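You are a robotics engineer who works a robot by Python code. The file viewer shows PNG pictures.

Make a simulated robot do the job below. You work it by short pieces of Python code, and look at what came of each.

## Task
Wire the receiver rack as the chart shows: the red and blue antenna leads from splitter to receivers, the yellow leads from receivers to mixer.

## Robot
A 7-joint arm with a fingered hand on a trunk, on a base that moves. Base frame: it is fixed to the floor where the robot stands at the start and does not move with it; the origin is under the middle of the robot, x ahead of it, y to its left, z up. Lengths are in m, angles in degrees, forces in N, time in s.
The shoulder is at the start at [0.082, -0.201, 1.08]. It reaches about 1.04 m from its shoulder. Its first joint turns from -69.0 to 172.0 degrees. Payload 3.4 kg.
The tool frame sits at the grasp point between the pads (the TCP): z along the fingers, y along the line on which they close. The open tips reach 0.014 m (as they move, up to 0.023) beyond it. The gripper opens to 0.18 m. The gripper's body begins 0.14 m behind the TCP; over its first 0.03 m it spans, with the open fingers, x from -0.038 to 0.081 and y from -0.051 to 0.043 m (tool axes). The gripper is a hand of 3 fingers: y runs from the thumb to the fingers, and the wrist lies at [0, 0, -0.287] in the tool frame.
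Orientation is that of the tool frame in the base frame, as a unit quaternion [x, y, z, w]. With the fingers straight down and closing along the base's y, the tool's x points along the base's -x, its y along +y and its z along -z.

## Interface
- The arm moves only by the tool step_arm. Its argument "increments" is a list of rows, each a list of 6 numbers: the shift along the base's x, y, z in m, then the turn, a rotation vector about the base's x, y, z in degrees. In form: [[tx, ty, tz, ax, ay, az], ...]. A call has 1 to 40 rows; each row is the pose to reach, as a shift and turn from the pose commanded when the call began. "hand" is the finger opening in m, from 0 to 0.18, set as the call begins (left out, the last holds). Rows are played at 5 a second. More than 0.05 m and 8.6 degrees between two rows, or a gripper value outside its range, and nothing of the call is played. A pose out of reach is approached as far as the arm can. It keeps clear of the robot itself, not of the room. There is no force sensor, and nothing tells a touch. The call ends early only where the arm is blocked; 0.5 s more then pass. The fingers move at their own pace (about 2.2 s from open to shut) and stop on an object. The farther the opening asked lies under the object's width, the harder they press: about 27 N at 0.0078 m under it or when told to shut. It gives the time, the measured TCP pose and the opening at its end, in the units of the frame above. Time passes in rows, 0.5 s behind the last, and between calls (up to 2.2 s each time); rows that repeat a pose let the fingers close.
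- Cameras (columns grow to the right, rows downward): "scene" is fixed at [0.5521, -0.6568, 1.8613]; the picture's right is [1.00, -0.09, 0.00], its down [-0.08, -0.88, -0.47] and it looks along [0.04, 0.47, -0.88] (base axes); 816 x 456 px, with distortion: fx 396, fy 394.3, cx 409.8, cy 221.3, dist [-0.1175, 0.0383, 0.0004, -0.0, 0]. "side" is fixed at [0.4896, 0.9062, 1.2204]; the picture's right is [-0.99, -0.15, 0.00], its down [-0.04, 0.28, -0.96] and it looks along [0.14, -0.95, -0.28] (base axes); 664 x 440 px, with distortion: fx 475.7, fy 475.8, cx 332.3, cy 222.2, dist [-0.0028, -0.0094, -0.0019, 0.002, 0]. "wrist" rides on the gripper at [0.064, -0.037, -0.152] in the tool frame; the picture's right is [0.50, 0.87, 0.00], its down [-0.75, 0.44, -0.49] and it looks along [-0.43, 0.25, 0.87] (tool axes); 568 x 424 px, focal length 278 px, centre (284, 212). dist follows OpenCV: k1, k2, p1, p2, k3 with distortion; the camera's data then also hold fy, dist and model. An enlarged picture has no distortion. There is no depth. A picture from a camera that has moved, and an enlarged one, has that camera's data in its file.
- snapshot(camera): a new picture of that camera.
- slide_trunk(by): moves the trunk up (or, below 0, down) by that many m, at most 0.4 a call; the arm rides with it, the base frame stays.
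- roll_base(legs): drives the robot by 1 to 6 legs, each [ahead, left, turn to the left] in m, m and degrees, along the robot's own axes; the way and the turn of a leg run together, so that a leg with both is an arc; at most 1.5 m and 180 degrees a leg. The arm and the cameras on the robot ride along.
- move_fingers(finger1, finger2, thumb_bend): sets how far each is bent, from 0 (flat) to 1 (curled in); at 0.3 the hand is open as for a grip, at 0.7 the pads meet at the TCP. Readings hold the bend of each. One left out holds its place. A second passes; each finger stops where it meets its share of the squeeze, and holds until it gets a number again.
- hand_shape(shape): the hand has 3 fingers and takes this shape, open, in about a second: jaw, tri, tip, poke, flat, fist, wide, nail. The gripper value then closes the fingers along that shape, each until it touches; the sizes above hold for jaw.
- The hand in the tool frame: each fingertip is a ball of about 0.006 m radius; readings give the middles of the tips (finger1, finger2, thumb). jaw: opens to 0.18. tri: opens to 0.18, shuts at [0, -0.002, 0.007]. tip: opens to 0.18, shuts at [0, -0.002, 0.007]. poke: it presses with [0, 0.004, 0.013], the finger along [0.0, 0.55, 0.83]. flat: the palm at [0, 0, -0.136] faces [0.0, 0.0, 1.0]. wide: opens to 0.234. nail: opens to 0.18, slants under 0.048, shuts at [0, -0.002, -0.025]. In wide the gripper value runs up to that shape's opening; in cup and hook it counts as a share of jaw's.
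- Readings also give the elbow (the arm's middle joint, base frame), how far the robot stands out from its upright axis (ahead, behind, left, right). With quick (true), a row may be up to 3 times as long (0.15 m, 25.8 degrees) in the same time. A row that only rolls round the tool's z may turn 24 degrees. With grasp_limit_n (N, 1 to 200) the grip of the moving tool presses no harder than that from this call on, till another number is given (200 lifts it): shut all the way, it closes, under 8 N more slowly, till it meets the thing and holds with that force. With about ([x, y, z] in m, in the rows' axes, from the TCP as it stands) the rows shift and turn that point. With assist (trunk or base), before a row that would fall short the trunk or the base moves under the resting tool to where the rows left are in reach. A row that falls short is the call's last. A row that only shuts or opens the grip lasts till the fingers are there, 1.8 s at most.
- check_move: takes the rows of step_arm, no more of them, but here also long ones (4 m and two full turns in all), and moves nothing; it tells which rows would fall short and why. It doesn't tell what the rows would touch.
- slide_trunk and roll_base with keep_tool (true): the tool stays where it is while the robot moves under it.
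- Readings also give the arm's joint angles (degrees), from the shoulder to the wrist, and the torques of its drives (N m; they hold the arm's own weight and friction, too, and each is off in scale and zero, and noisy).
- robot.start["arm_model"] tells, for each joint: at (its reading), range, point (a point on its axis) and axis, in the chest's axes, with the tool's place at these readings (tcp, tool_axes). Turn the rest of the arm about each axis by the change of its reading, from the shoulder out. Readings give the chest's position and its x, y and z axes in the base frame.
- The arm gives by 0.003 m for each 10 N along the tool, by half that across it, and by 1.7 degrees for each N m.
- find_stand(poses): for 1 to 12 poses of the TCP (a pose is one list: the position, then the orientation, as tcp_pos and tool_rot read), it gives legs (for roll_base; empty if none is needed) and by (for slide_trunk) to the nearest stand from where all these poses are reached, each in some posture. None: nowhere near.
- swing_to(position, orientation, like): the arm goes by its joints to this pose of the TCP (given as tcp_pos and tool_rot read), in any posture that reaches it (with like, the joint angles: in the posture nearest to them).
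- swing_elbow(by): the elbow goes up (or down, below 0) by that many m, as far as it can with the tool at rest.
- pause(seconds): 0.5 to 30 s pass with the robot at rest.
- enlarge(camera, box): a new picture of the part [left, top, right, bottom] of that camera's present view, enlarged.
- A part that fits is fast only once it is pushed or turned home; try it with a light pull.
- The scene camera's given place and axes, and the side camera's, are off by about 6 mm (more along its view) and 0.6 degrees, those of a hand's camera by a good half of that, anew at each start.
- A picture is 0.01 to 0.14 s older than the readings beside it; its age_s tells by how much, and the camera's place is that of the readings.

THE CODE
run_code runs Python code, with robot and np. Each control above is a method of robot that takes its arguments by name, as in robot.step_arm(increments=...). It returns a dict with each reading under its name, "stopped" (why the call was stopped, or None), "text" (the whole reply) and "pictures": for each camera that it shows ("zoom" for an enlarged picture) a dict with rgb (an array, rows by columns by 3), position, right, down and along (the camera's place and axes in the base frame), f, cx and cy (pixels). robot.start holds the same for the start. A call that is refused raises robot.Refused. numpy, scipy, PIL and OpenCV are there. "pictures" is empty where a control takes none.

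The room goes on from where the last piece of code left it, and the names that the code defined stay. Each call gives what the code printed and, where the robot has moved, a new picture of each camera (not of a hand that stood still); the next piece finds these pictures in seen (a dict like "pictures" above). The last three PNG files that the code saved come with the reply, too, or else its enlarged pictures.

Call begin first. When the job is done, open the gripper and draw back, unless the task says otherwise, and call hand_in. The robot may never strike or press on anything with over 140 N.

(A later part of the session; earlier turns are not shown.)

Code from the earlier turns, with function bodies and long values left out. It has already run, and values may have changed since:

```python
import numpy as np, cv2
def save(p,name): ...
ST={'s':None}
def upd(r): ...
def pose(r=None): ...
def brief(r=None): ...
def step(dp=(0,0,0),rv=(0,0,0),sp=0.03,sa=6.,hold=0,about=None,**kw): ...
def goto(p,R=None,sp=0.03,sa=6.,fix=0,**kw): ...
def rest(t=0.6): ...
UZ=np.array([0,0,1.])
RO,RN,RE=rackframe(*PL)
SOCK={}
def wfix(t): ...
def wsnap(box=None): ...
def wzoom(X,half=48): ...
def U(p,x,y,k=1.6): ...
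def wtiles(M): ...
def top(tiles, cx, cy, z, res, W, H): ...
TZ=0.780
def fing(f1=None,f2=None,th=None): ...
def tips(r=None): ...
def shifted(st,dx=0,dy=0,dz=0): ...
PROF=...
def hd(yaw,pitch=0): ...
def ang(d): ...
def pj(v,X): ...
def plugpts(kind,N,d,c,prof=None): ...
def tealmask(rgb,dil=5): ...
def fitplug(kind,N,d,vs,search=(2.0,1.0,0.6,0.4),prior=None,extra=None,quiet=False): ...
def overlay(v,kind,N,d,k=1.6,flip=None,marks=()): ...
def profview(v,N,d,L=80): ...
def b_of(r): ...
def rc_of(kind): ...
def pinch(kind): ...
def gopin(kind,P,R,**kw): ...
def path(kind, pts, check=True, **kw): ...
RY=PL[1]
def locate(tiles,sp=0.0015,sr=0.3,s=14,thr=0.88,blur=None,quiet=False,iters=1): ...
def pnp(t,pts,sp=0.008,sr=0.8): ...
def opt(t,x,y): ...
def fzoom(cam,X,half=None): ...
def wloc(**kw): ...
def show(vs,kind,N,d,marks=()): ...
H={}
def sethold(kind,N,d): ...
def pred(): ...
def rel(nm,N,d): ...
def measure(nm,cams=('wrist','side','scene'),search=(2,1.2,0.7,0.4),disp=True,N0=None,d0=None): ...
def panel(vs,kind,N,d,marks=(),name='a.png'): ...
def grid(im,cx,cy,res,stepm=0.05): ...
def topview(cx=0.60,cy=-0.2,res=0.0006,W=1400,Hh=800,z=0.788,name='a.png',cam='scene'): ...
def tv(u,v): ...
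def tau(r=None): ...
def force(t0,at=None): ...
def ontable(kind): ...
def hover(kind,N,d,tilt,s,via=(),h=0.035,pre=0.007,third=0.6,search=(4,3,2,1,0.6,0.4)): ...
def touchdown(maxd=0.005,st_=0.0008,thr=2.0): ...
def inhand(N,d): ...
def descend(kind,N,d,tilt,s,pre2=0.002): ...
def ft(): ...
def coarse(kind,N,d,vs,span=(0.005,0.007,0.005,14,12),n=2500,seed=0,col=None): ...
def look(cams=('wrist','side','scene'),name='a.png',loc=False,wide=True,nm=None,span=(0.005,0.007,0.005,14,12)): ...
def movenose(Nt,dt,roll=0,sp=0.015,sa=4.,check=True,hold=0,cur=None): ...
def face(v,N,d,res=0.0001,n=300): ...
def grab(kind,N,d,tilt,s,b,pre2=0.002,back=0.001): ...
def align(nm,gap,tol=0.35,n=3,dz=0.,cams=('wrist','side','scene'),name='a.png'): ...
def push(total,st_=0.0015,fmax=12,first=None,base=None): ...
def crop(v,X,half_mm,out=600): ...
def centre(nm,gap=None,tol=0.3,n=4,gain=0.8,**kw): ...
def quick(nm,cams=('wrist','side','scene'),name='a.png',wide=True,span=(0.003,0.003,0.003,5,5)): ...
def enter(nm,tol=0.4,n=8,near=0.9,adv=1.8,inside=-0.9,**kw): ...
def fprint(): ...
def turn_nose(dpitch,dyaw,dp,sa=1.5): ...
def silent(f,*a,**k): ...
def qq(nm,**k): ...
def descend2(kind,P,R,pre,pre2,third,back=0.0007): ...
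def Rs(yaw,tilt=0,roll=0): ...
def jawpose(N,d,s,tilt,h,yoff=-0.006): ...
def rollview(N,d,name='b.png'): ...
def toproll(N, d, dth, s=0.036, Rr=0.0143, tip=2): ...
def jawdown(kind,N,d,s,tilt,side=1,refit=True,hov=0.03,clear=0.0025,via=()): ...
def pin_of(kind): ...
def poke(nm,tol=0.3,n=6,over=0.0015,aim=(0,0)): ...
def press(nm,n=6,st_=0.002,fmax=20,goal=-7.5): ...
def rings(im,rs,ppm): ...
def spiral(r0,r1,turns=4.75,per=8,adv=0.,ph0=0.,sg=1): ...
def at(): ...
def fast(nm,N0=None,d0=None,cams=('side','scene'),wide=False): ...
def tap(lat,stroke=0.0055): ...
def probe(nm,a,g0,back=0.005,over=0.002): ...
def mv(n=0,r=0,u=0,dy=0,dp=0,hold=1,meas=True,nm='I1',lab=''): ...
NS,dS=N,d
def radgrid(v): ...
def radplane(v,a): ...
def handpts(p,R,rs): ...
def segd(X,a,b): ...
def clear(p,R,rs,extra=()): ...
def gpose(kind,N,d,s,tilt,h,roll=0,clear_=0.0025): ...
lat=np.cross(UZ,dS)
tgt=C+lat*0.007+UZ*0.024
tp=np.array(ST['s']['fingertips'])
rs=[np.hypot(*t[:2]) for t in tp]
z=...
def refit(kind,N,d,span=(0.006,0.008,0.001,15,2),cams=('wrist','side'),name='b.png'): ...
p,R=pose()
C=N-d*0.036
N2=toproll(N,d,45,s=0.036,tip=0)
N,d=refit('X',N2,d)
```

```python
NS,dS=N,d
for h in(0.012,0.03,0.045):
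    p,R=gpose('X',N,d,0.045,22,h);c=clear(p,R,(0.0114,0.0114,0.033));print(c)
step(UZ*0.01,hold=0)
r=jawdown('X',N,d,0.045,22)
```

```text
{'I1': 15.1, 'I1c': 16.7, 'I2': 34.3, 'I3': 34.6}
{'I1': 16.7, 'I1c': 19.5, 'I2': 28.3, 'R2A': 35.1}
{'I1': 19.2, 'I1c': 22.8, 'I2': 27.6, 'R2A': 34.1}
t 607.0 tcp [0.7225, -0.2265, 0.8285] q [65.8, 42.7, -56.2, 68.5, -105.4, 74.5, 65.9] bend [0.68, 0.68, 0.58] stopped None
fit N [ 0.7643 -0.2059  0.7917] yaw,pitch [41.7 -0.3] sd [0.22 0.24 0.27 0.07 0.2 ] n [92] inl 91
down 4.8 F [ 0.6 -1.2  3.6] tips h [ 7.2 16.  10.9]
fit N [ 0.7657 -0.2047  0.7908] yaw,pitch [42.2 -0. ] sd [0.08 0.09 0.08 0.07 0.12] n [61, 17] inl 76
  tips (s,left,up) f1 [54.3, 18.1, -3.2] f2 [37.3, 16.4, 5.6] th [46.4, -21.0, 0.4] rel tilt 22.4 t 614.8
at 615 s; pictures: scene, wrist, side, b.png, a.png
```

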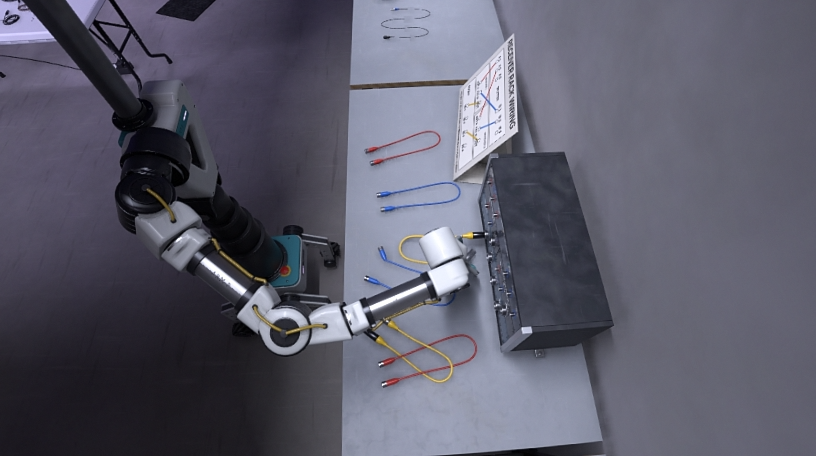

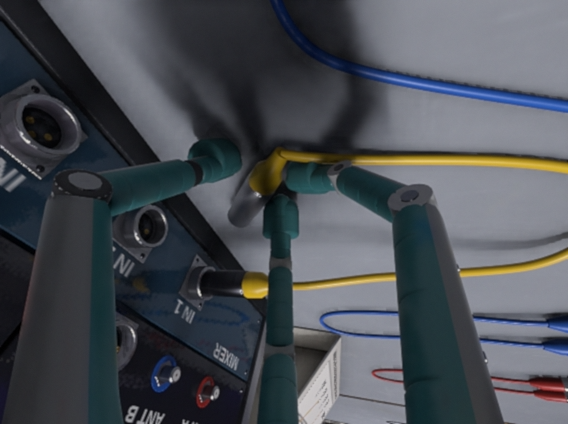

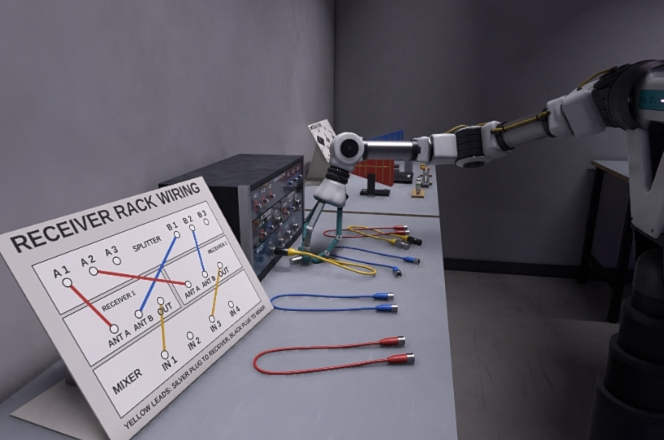

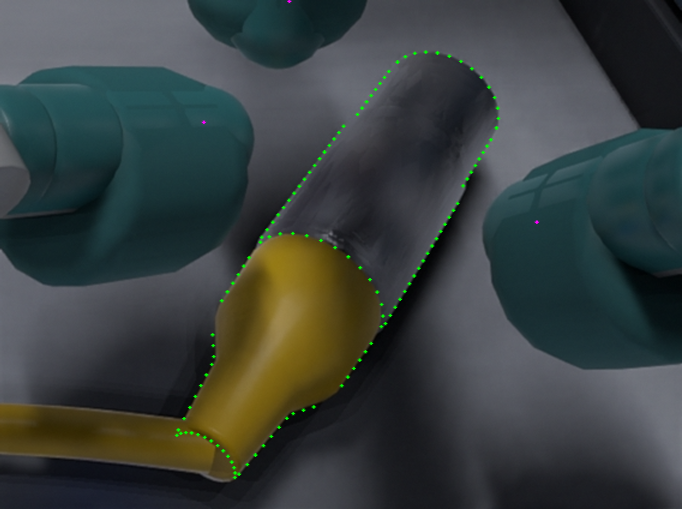

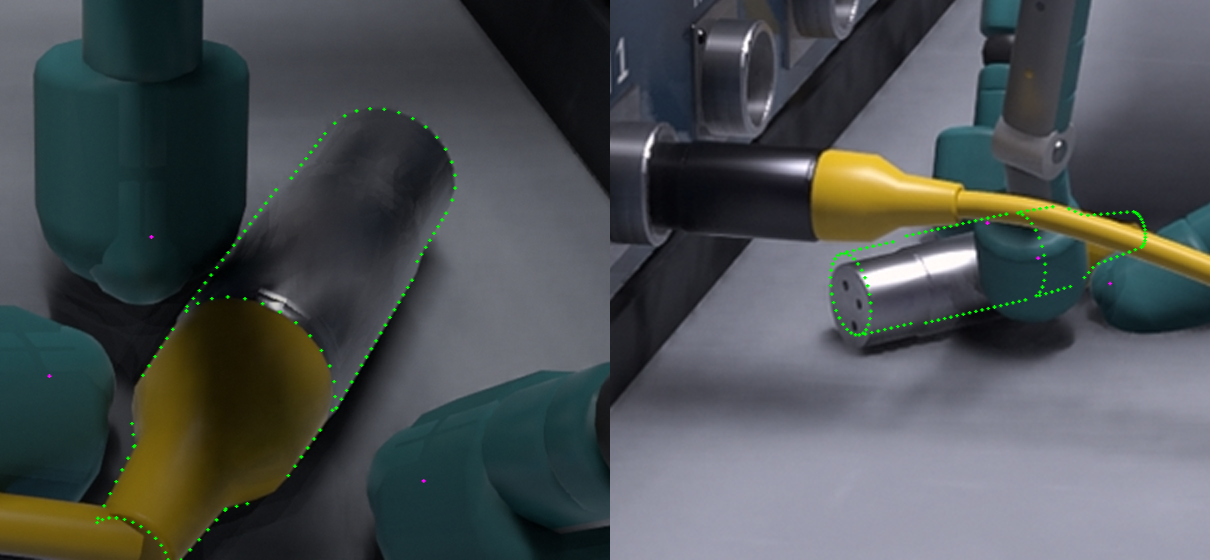

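```python
step([0,0,0.0005],hold=1);step(hold=6,hand=0.0);ft()
step([0,0,0.012],sp=0.004,hold=2);rest()
N,d=look(cams=('wrist',),span=(0.004,0.007,0.004,10,10));ft()
```

```text
t 618.0 [0.71, 0.7, 0.61] [[2.9, 1.9, 6.8], [-4.5, 3.2, 7.0], [0.1, -22.1, 5.2]] pair 24.2 h [ 8.7 11.3 11.2]
fit N [ 0.7646 -0.2039  0.8048] yaw,pitch [41.7 -2.3] sd [0.56 0.67 0.53 0.09 0.31] n [33] inl 37
  tips (s,left,up) f1 [48.2, 13.3, -4.4] f2 [41.4, 14.6, -1.5] th [46.4, -10.7, -1.9] rel tilt 24.5 t 620.2
  t 620.2 [0.71, 0.7, 0.61] [[2.9, 1.9, 6.8], [-4.5, 3.2, 7.0], [0.1, -22.1, 5.2]] pair 24.2 h [22.3 24.9 24.8]
at 620 s; pictures: scene, wrist, side, a.png
```

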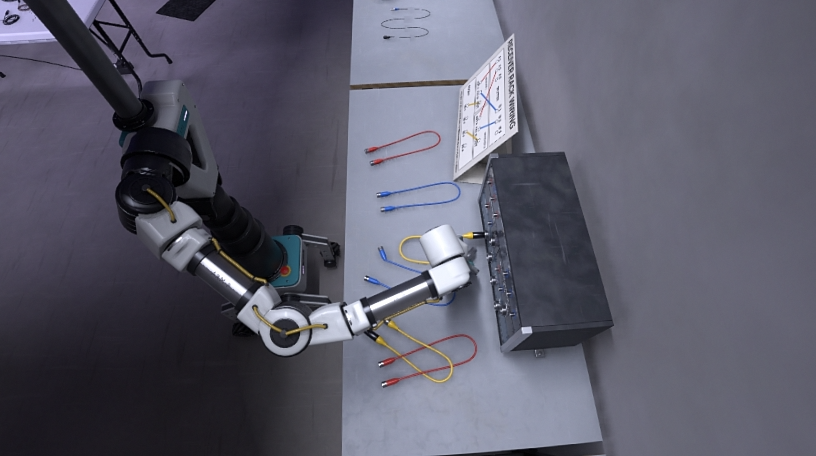

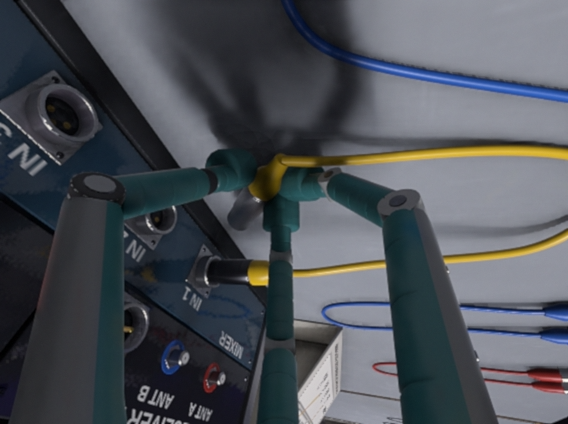

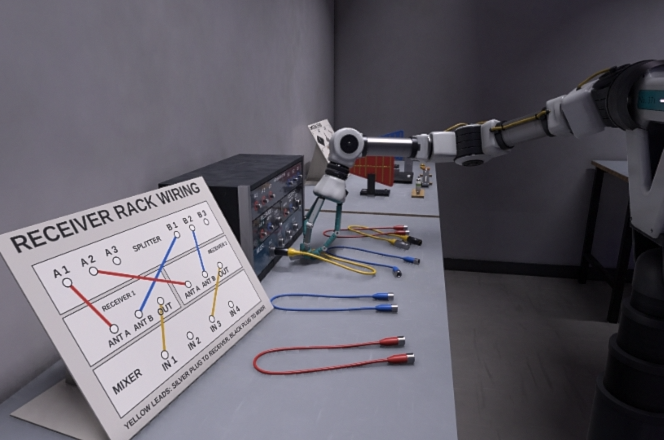

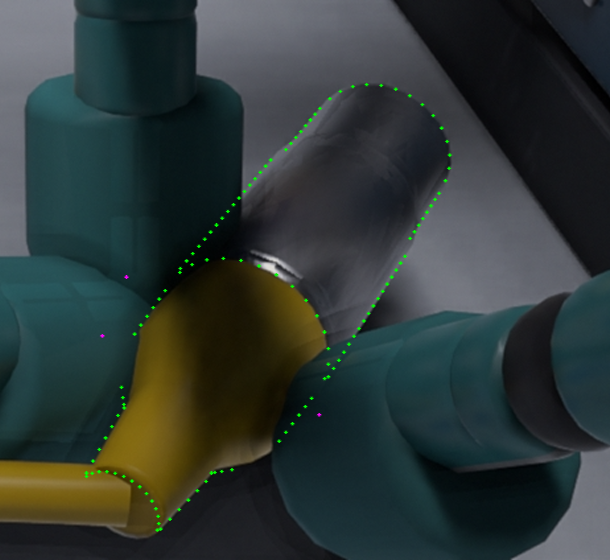

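```python
N,d=pred()
movenose(np.array([0.762,-0.215,0.86]),hd(35),sp=0.012,sa=3)
movenose(SOCK['R1O']-RN*0.018,hd(RY),sp=0.012,sa=4,hold=2);brief()
e=qq('R1O',span=(0.005,0.005,0.005,8,8))
b=wsnap();v=wzoom(SOCK['R1O'],48);save(crop(v,SOCK['R1O'],20),'b.png')
```

```text
t 625.0 tcp [0.7284, -0.2064, 0.8891] q [71.3, 39.5, -57.1, 82.2, -125.3, 85.0, 126.2] bend [0.71, 0.7, 0.61] stopped None
    {'right': 0.06, 'up': -3.81, 'gap': 15.34, 'yaw': -0.4, 'pitch': 0.2} [41, 27, 48] inl 92 | s  [50.7
at 626 s; pictures: scene, wrist, side, a.png, b.png
```

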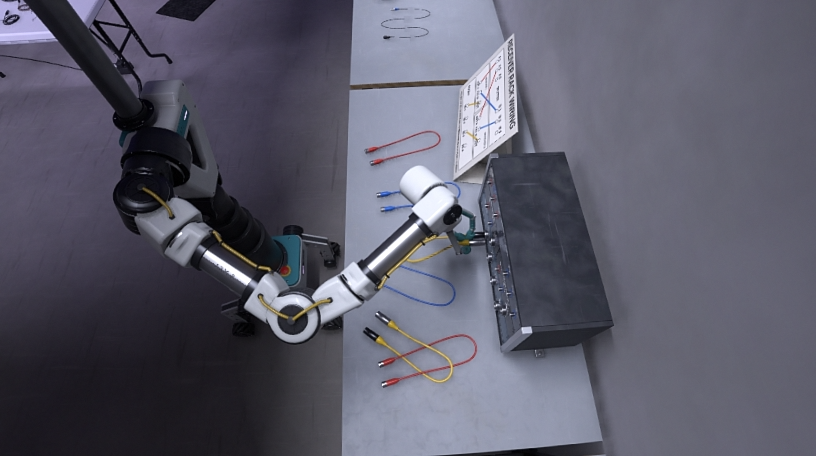

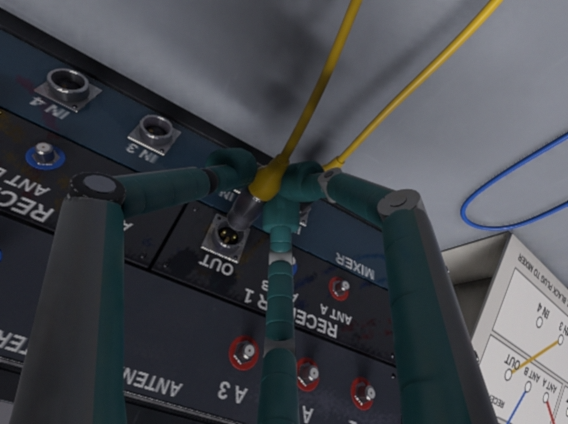

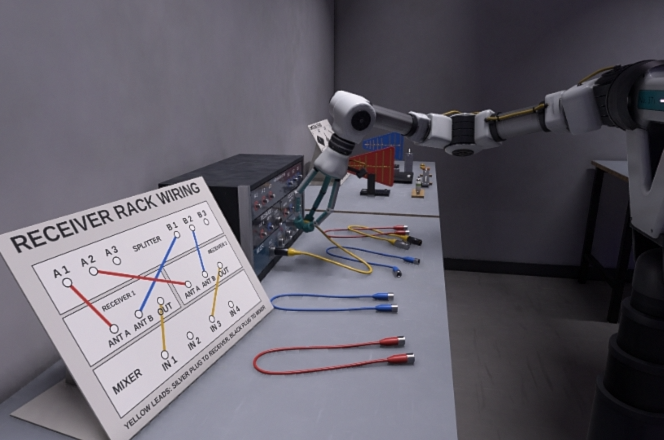

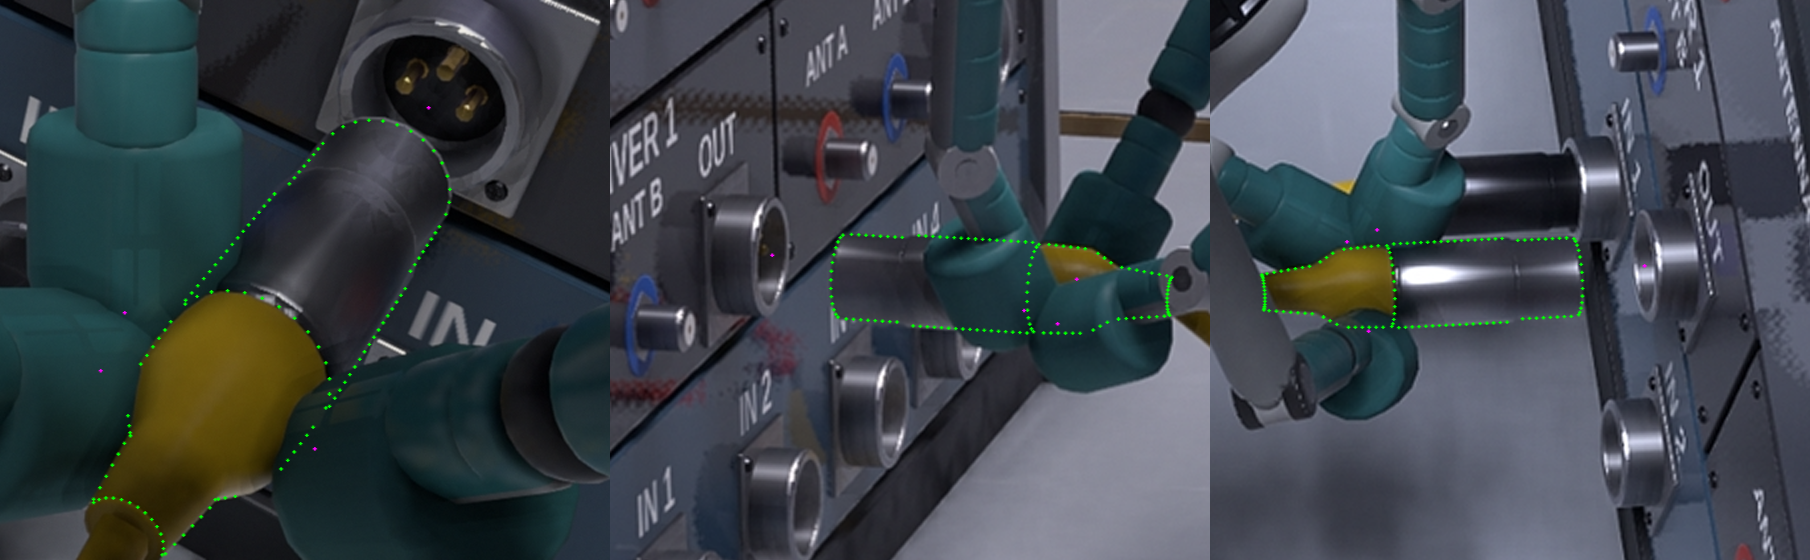

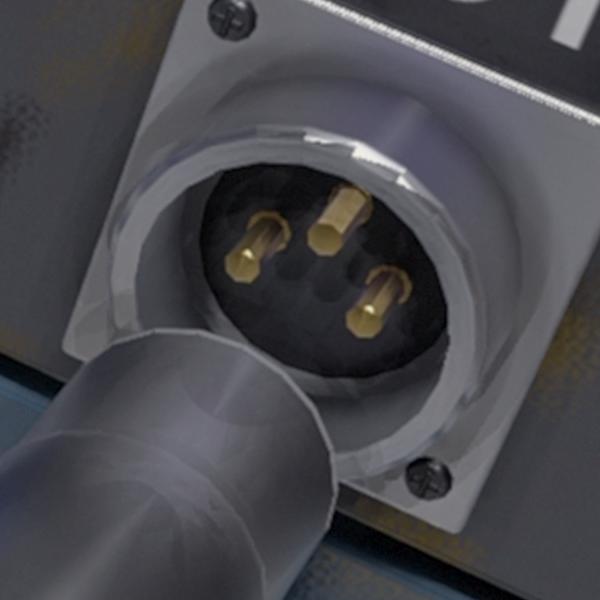

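```python
def goal(nm,gap,r,u,yaw,pitch=0,hold=2):
    Nt=SOCK[nm]+(-RN*gap+RE*r+UZ*u)*1e-3;dt=hd(RY+yaw,pitch)
    movenose(Nt,dt,sp=0.003,sa=3,hold=hold,cur=H['last']);sethold(H['kind'],Nt,dt);print('goal',(gap,r,u,yaw),end='');return qq(nm)
nm='R1O'
e=goal(nm,5,1.7,0,-13)
step(RN*0.0005,hold=0);H['t0']=tau()
e=goal(nm,0.9,1.7,0,-13)
```

```text
goal (5, 1.7, 0, -13)    {'right': 2.29, 'up': 0.28, 'gap': 4.66, 'yaw': -13.1, 'pitch': 0.2} [38, 37, 50] inl 102 | s  [51.6
goal (0.9, 1.7, 0, -13)    {'right': 0.83, 'up': 0.48, 'gap': 0.95, 'yaw': -12.8, 'pitch': 1.1} [41, 22, 43] inl 86 | s  [51.5
at 630 s; pictures: scene, wrist, side, a.png
```

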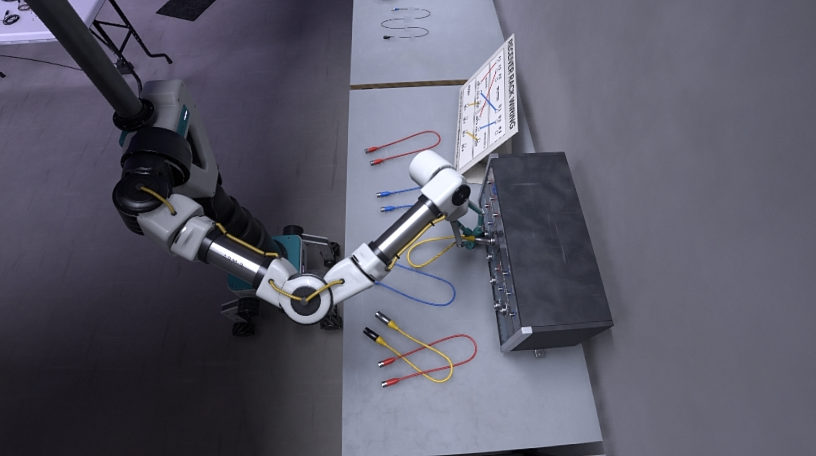

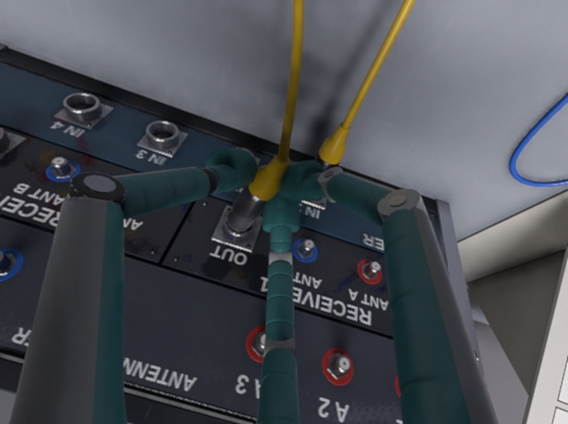

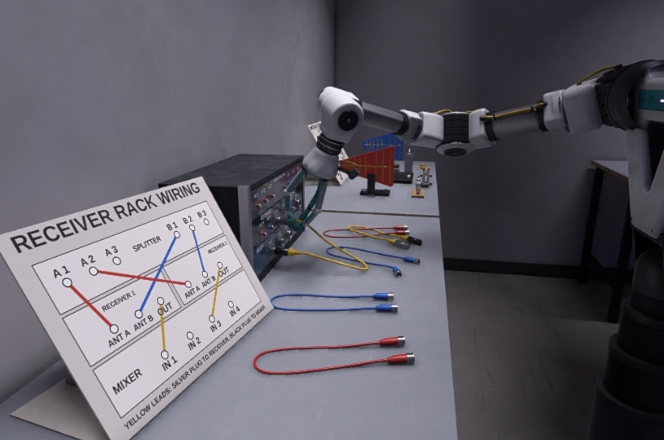

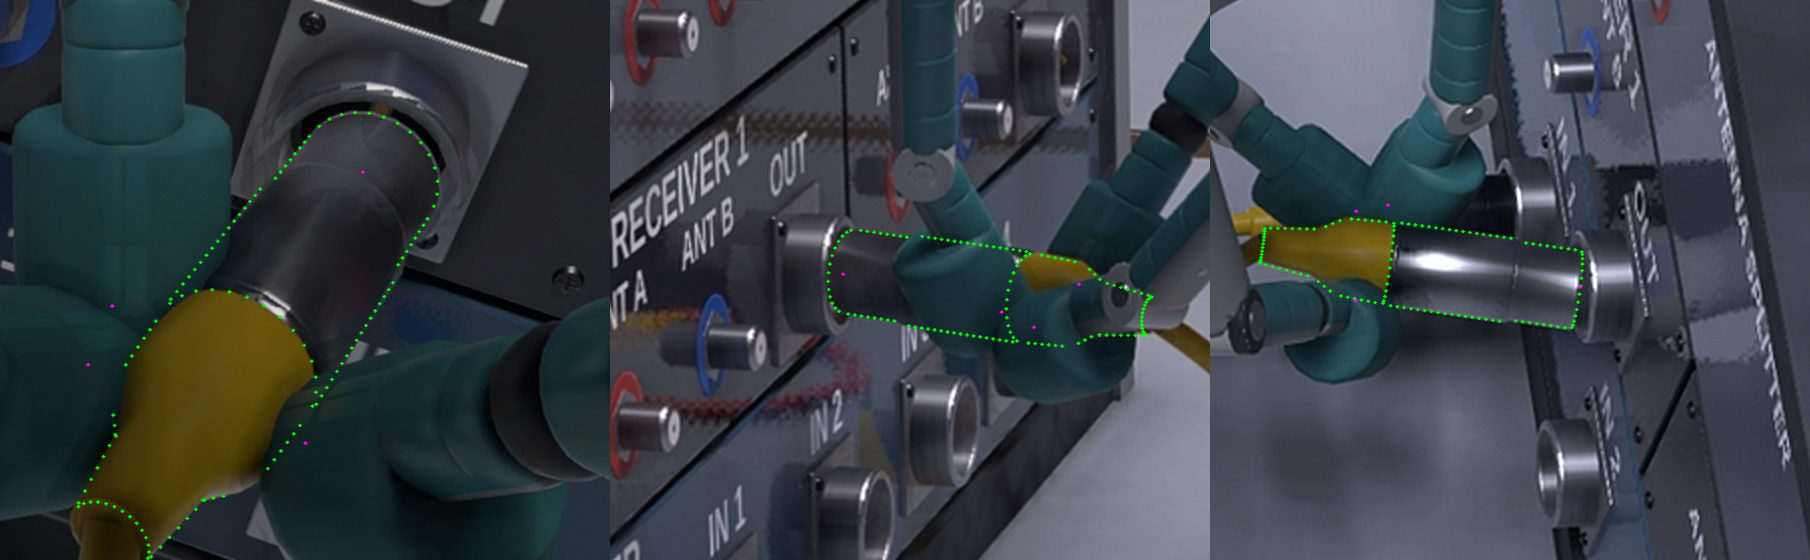

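```python
e=mv(n=0.4,r=-1.8,u=-0.4,nm=nm)
e=mv(n=1.2,dy=3,nm=nm)
e=mv(n=0.7,r=-0.5,dy=4,nm=nm)
e=mv(n=0.7,dy=4,nm=nm)
```

```text
(0.4, -1.8, -0.4, 0, 0) [ 3.8  0.8 -0.3]    {'right': 1.2, 'up': 0.18, 'gap': 1.08, 'yaw': -14.6, 'pitch': 0.0} [36, 28, 49] inl 96 | s  [51.2
 (1.2, 0, 0, 3, 0) [ 5.2  1.1 -0.5]    {'right': 0.94, 'up': 0.32, 'gap': 0.71, 'yaw': -11.8, 'pitch': 0.7} [38, 30, 51] inl 88 | s  [51.0
 (0.7, -0.5, 0, 4, 0) [ 5.7  1.6 -0.5]    {'right': 1.2, 'up': 0.38, 'gap': -0.1, 'yaw': -8.2, 'pitch': 1.2} [40, 31, 36] inl 86 | s  [52.5
 (0.7, 0, 0, 4, 0) [ 5.8  1.7 -0.3]    {'right': 1.14, 'up': 0.42, 'gap': -0.73, 'yaw': -3.9, 'pitch': 1.9} [41, 27, 42] inl 90 | s  [52.2
at 635 s; pictures: scene, wrist, side, a.png
```

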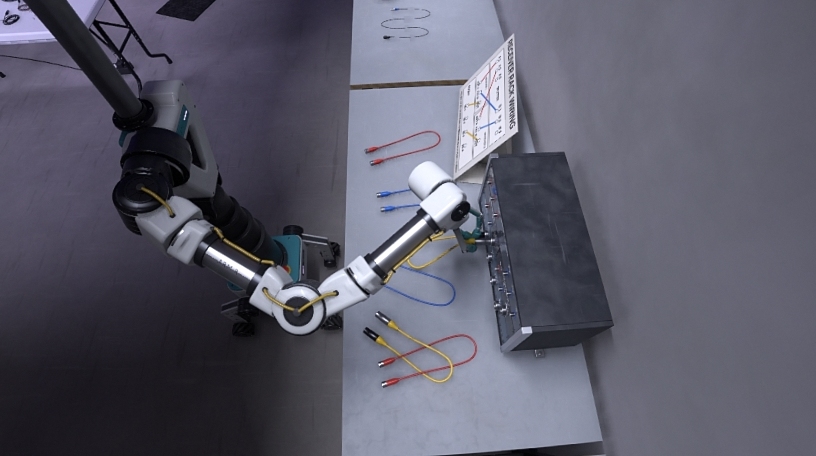

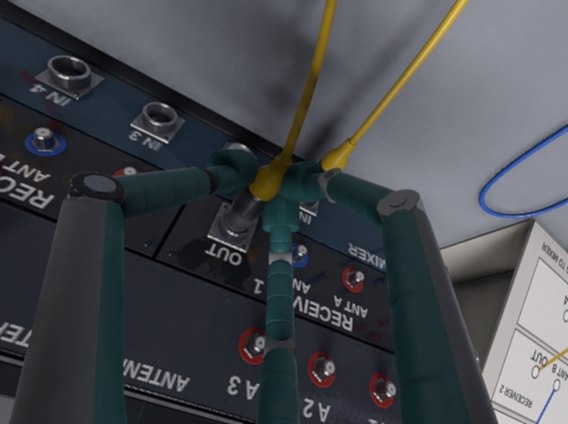

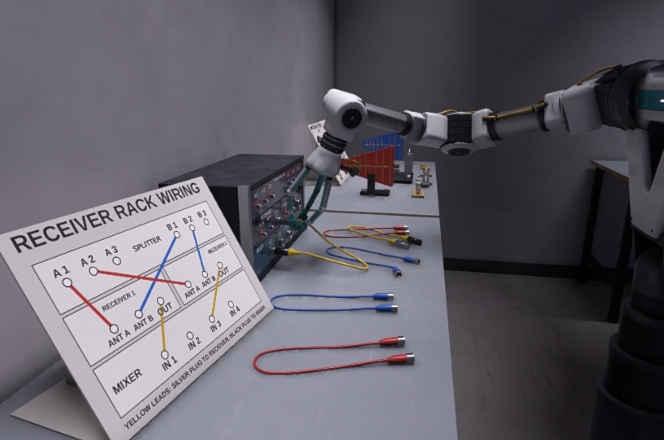

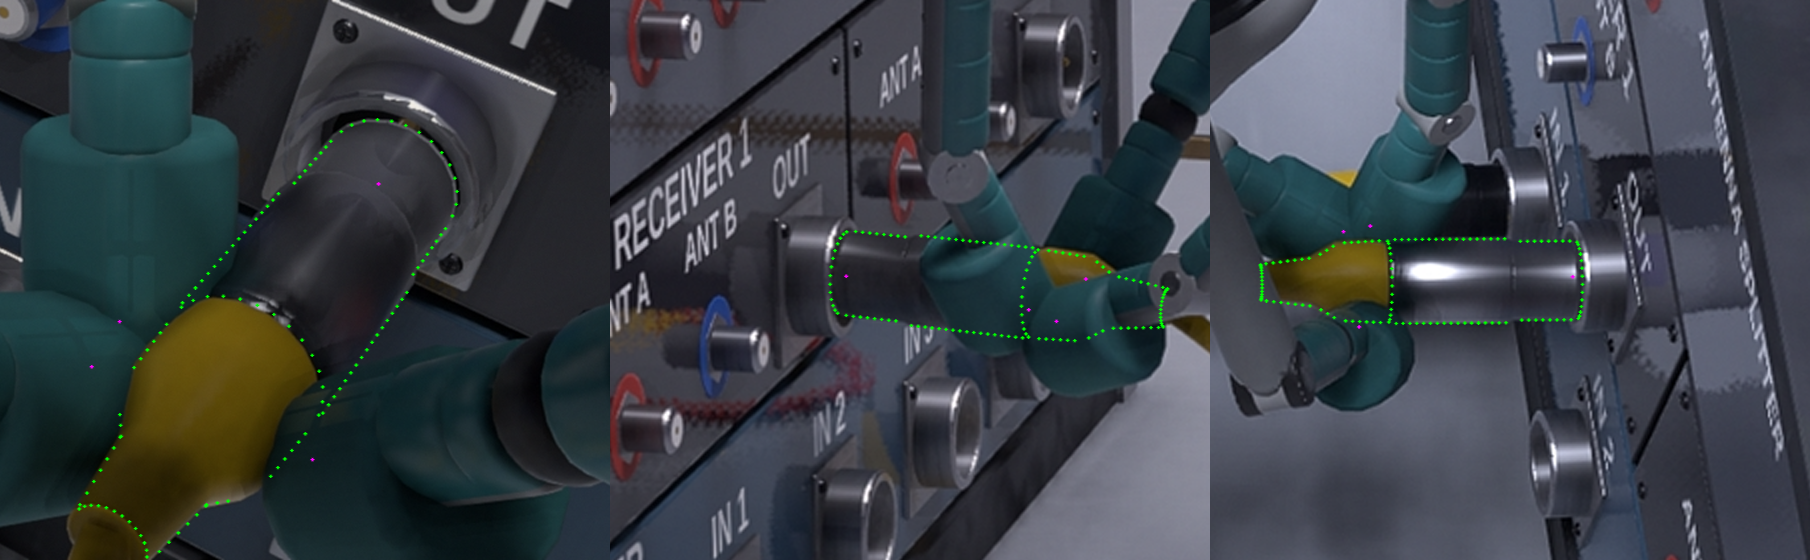

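```python
def circ(C,r,n=40): return np.array([C+r*(RE*np.cos(a)+UZ*np.sin(a)) for a in np.linspace(0,2*np.pi,n,endpoint=False)])
def cropm(v,X,half_mm,marks,out=640,g=0.7):
    ppm=v['f']/np.linalg.norm(np.array(v['position'])-X)/1000;u=pj(v,X)[0];k=out/(2*half_mm*ppm)
    M=np.array([[k,0,out/2-k*(u[0]-.5)],[0,k,out/2-k*(u[1]-.5)]]);im=cv2.warpAffine(np.asarray(v['rgb']),M,(out,out),flags=cv2.INTER_CUBIC)
    im=(255*(im/255.)**g).astype(np.uint8)
    for P,col in marks:
        for q in (pj(v,P)-u)*k+out/2: cv2.circle(im,(int(q[0]*8),int(q[1]*8)),11,col,-1,cv2.LINE_AA,3)
    return im[::-1,::-1].copy() if v['cam']=='wrist' else im
S=SOCK['R1O'];N,d=H['last']
mk=[(circ(S,0.0103),(255,0,255)),(circ(S+RN*0.001,0.0125),(255,255,0))]
save(np.hstack([cropm(v,S,18,mk) for v in H['vs']]),'a.png')
save(np.hstack([cropm(v,S,18,[]) for v in H['vs']]),'b.png')
S=SOCK['I2'];mk=[(circ(S,0.0103),(255,0,255)),(circ(S+RN*0.001,0.0125),(255,255,0))]
save(np.hstack([cropm(fzoom(c,S),S,18,mk) for c in('side','scene')]),'c.png')
```

```text
at 635 s; pictures: a.png, b.png, c.png
```

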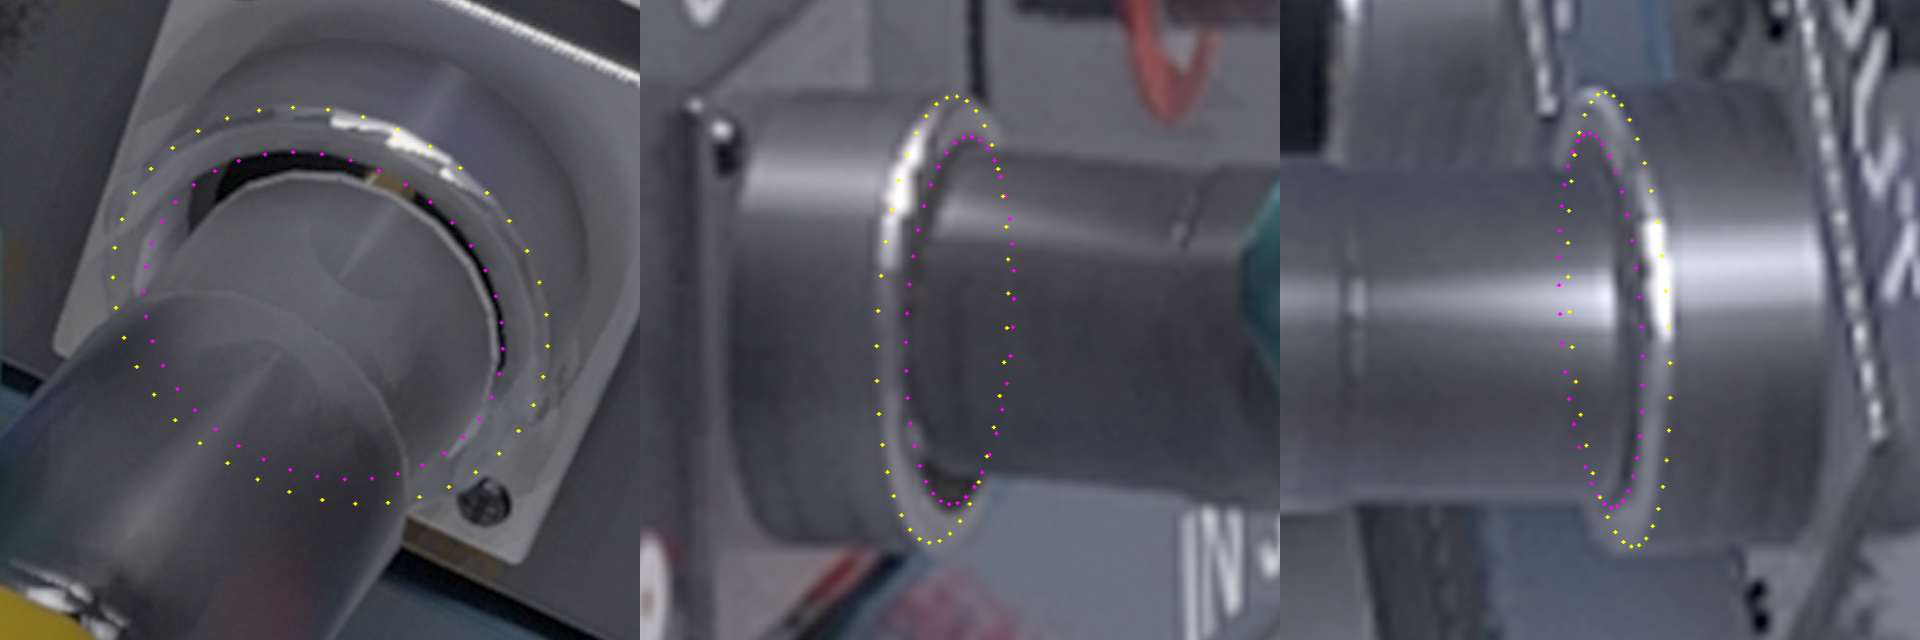

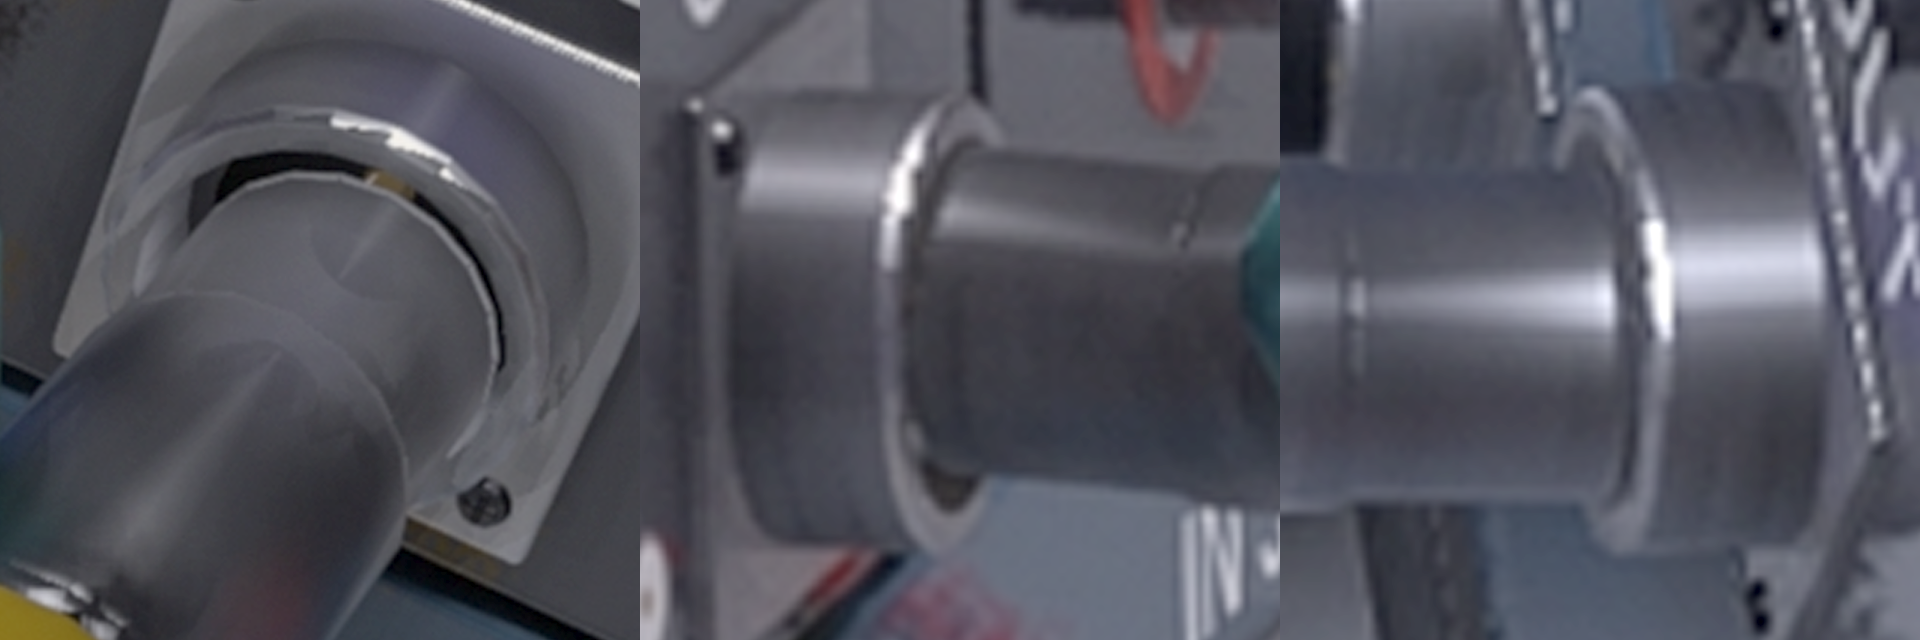

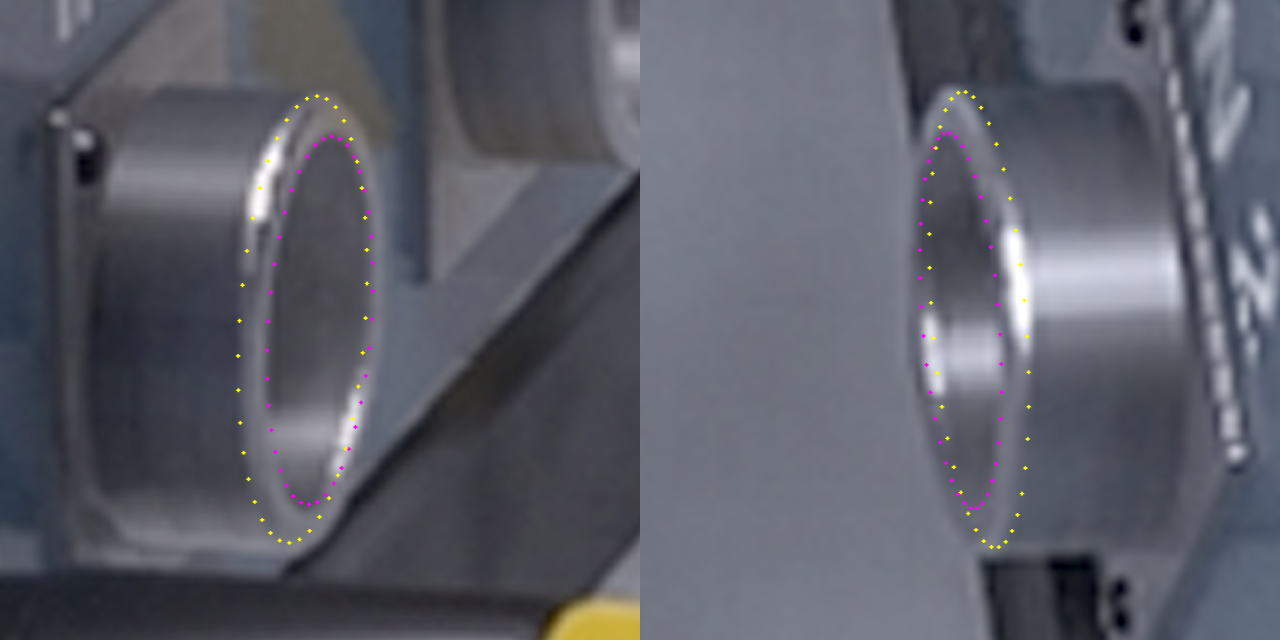

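```python
def plugmarks(v,kind,N,d):
    X,T,I=plugpts(kind,N,d,np.array(v['position']));return [(X[I[:,1]>0],(0,255,0))]
def closeup(nm,name='a.png',half=18,back=0.006):
    N,d=H['last'];S=SOCK[nm]-RN*back
    save(np.hstack([cropm(v,S,half,plugmarks(v,H['kind'],N,d)) for v in H['vs']]),name)
closeup('R1O')
closeup('R1O','b.png',half=35,back=0.025)
```

```text
at 635 s; pictures: a.png, b.png
```

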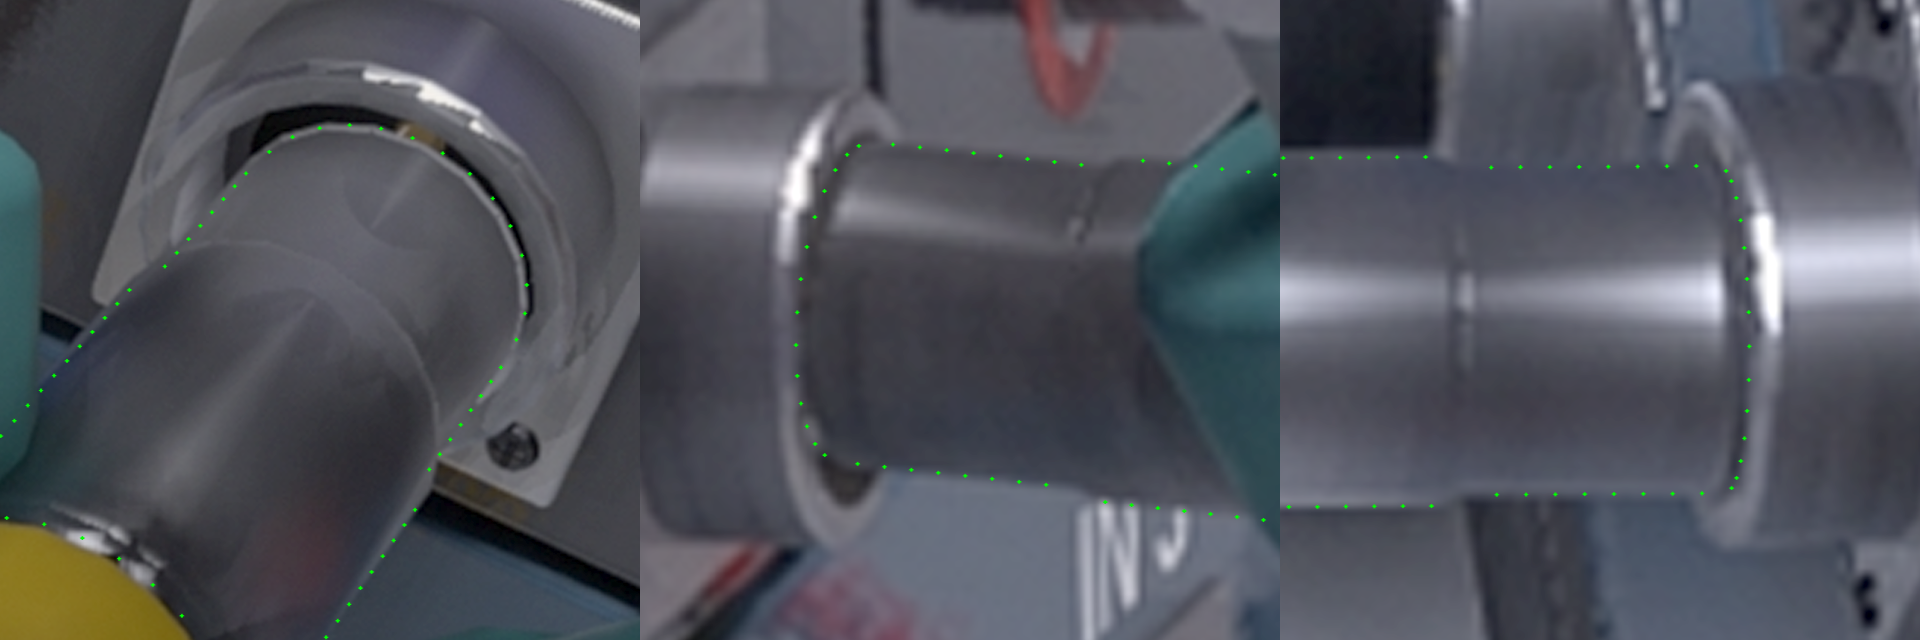

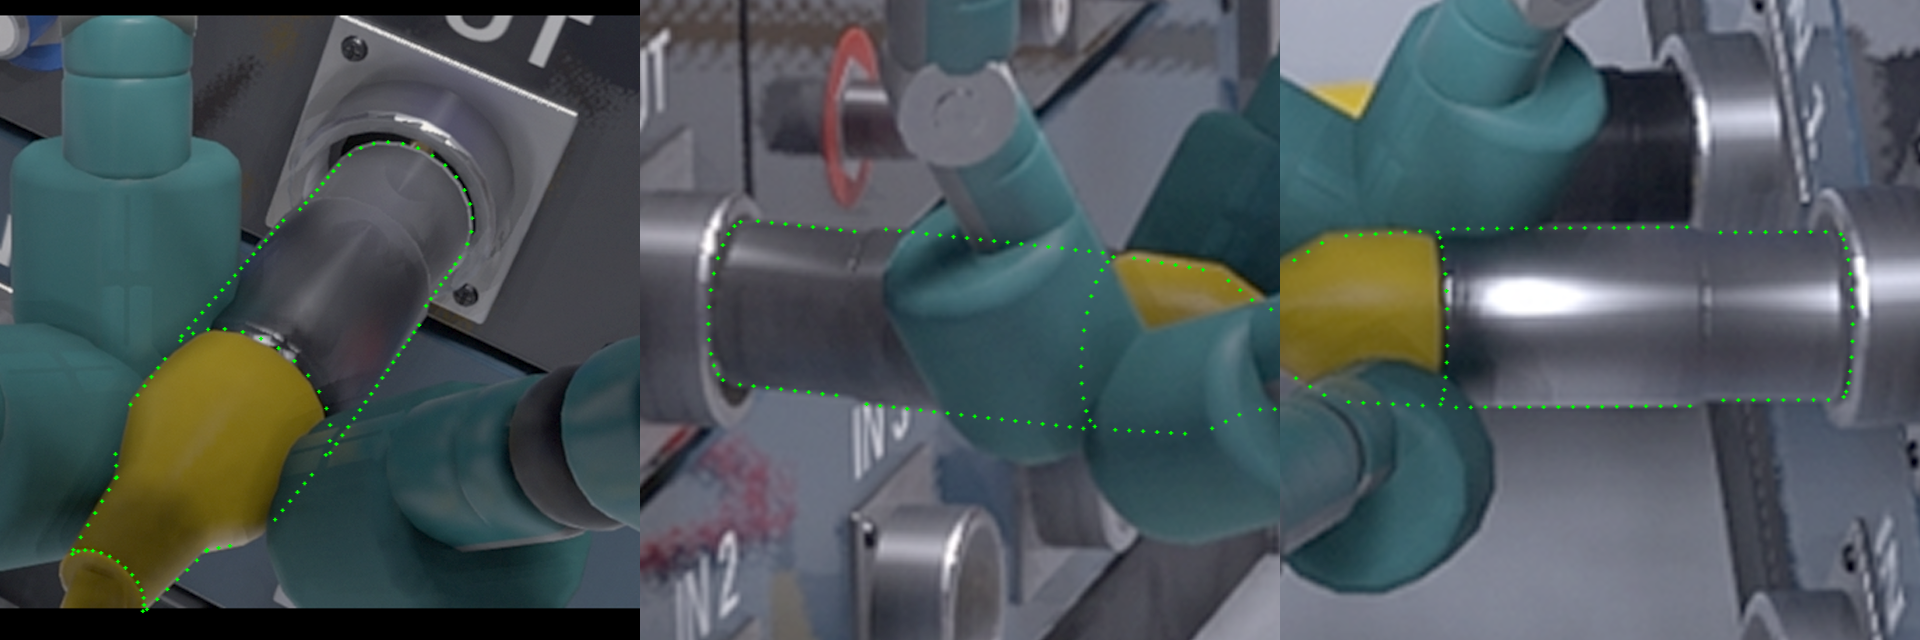

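```python
if '_plugpts' not in globals(): _plugpts=plugpts
OPT={'nonose':False}
def plugpts(kind,N,d,c,prof=None):
    X,T,I=_plugpts(kind,N,d,c,prof)
    if OPT['nonose'] and np.linalg.norm(c-N)>0.5:
        I=I.copy();I[(I[:,0]==100)|((N-X)@d<0.002),1]=0
    return X,T,I
OPT['nonose']=True
e=qq(nm)
e=mv(n=-6,r=1.5,nm=nm,meas=False);N,d=H['last'];sethold('X',N-RN*0.004,d);e=qq(nm)
e=goal(nm,4.5,1.5,-0.1,-15)
step(RN*0.001,hold=0);H['t0']=tau();N,d=H['last'];H['last']=(N+RN*0.001,d)
e=goal(nm,1.3,1.3,-0.1,-15);fprint()
```

```text
{'right': 1.16, 'up': 0.45, 'gap': -0.44, 'yaw': -3.9, 'pitch': 1.8} [44, 20, 36] inl 85 | s  [51.9
 (-6, 1.5, 0, 0, 0) [-0.3 -0.2 -0.5]
    {'right': 1.19, 'up': 0.04, 'gap': 3.12, 'yaw': -3.1, 'pitch': 0.4} [40, 18, 36] inl 83 | s  [50.4
goal (4.5, 1.5, -0.1, -15)    {'right': 1.17, 'up': -0.6, 'gap': 5.44, 'yaw': -15.0, 'pitch': -0.9} [46, 17, 47] inl 100 | s  [50.5
goal (1.3, 1.3, -0.1, -15)    {'right': 1.56, 'up': 0.23, 'gap': 1.35, 'yaw': -15.1, 'pitch': 0.6} [38, 12, 46] inl 89 | s  [50.3
   F(back,right,up) [ 0.3 -0.2  0.3] [[0.0018, 0.003, 0.0066], [0.0001, -0.0221, 0.0052]]
at 642 s; pictures: scene, wrist, side, a.png
```

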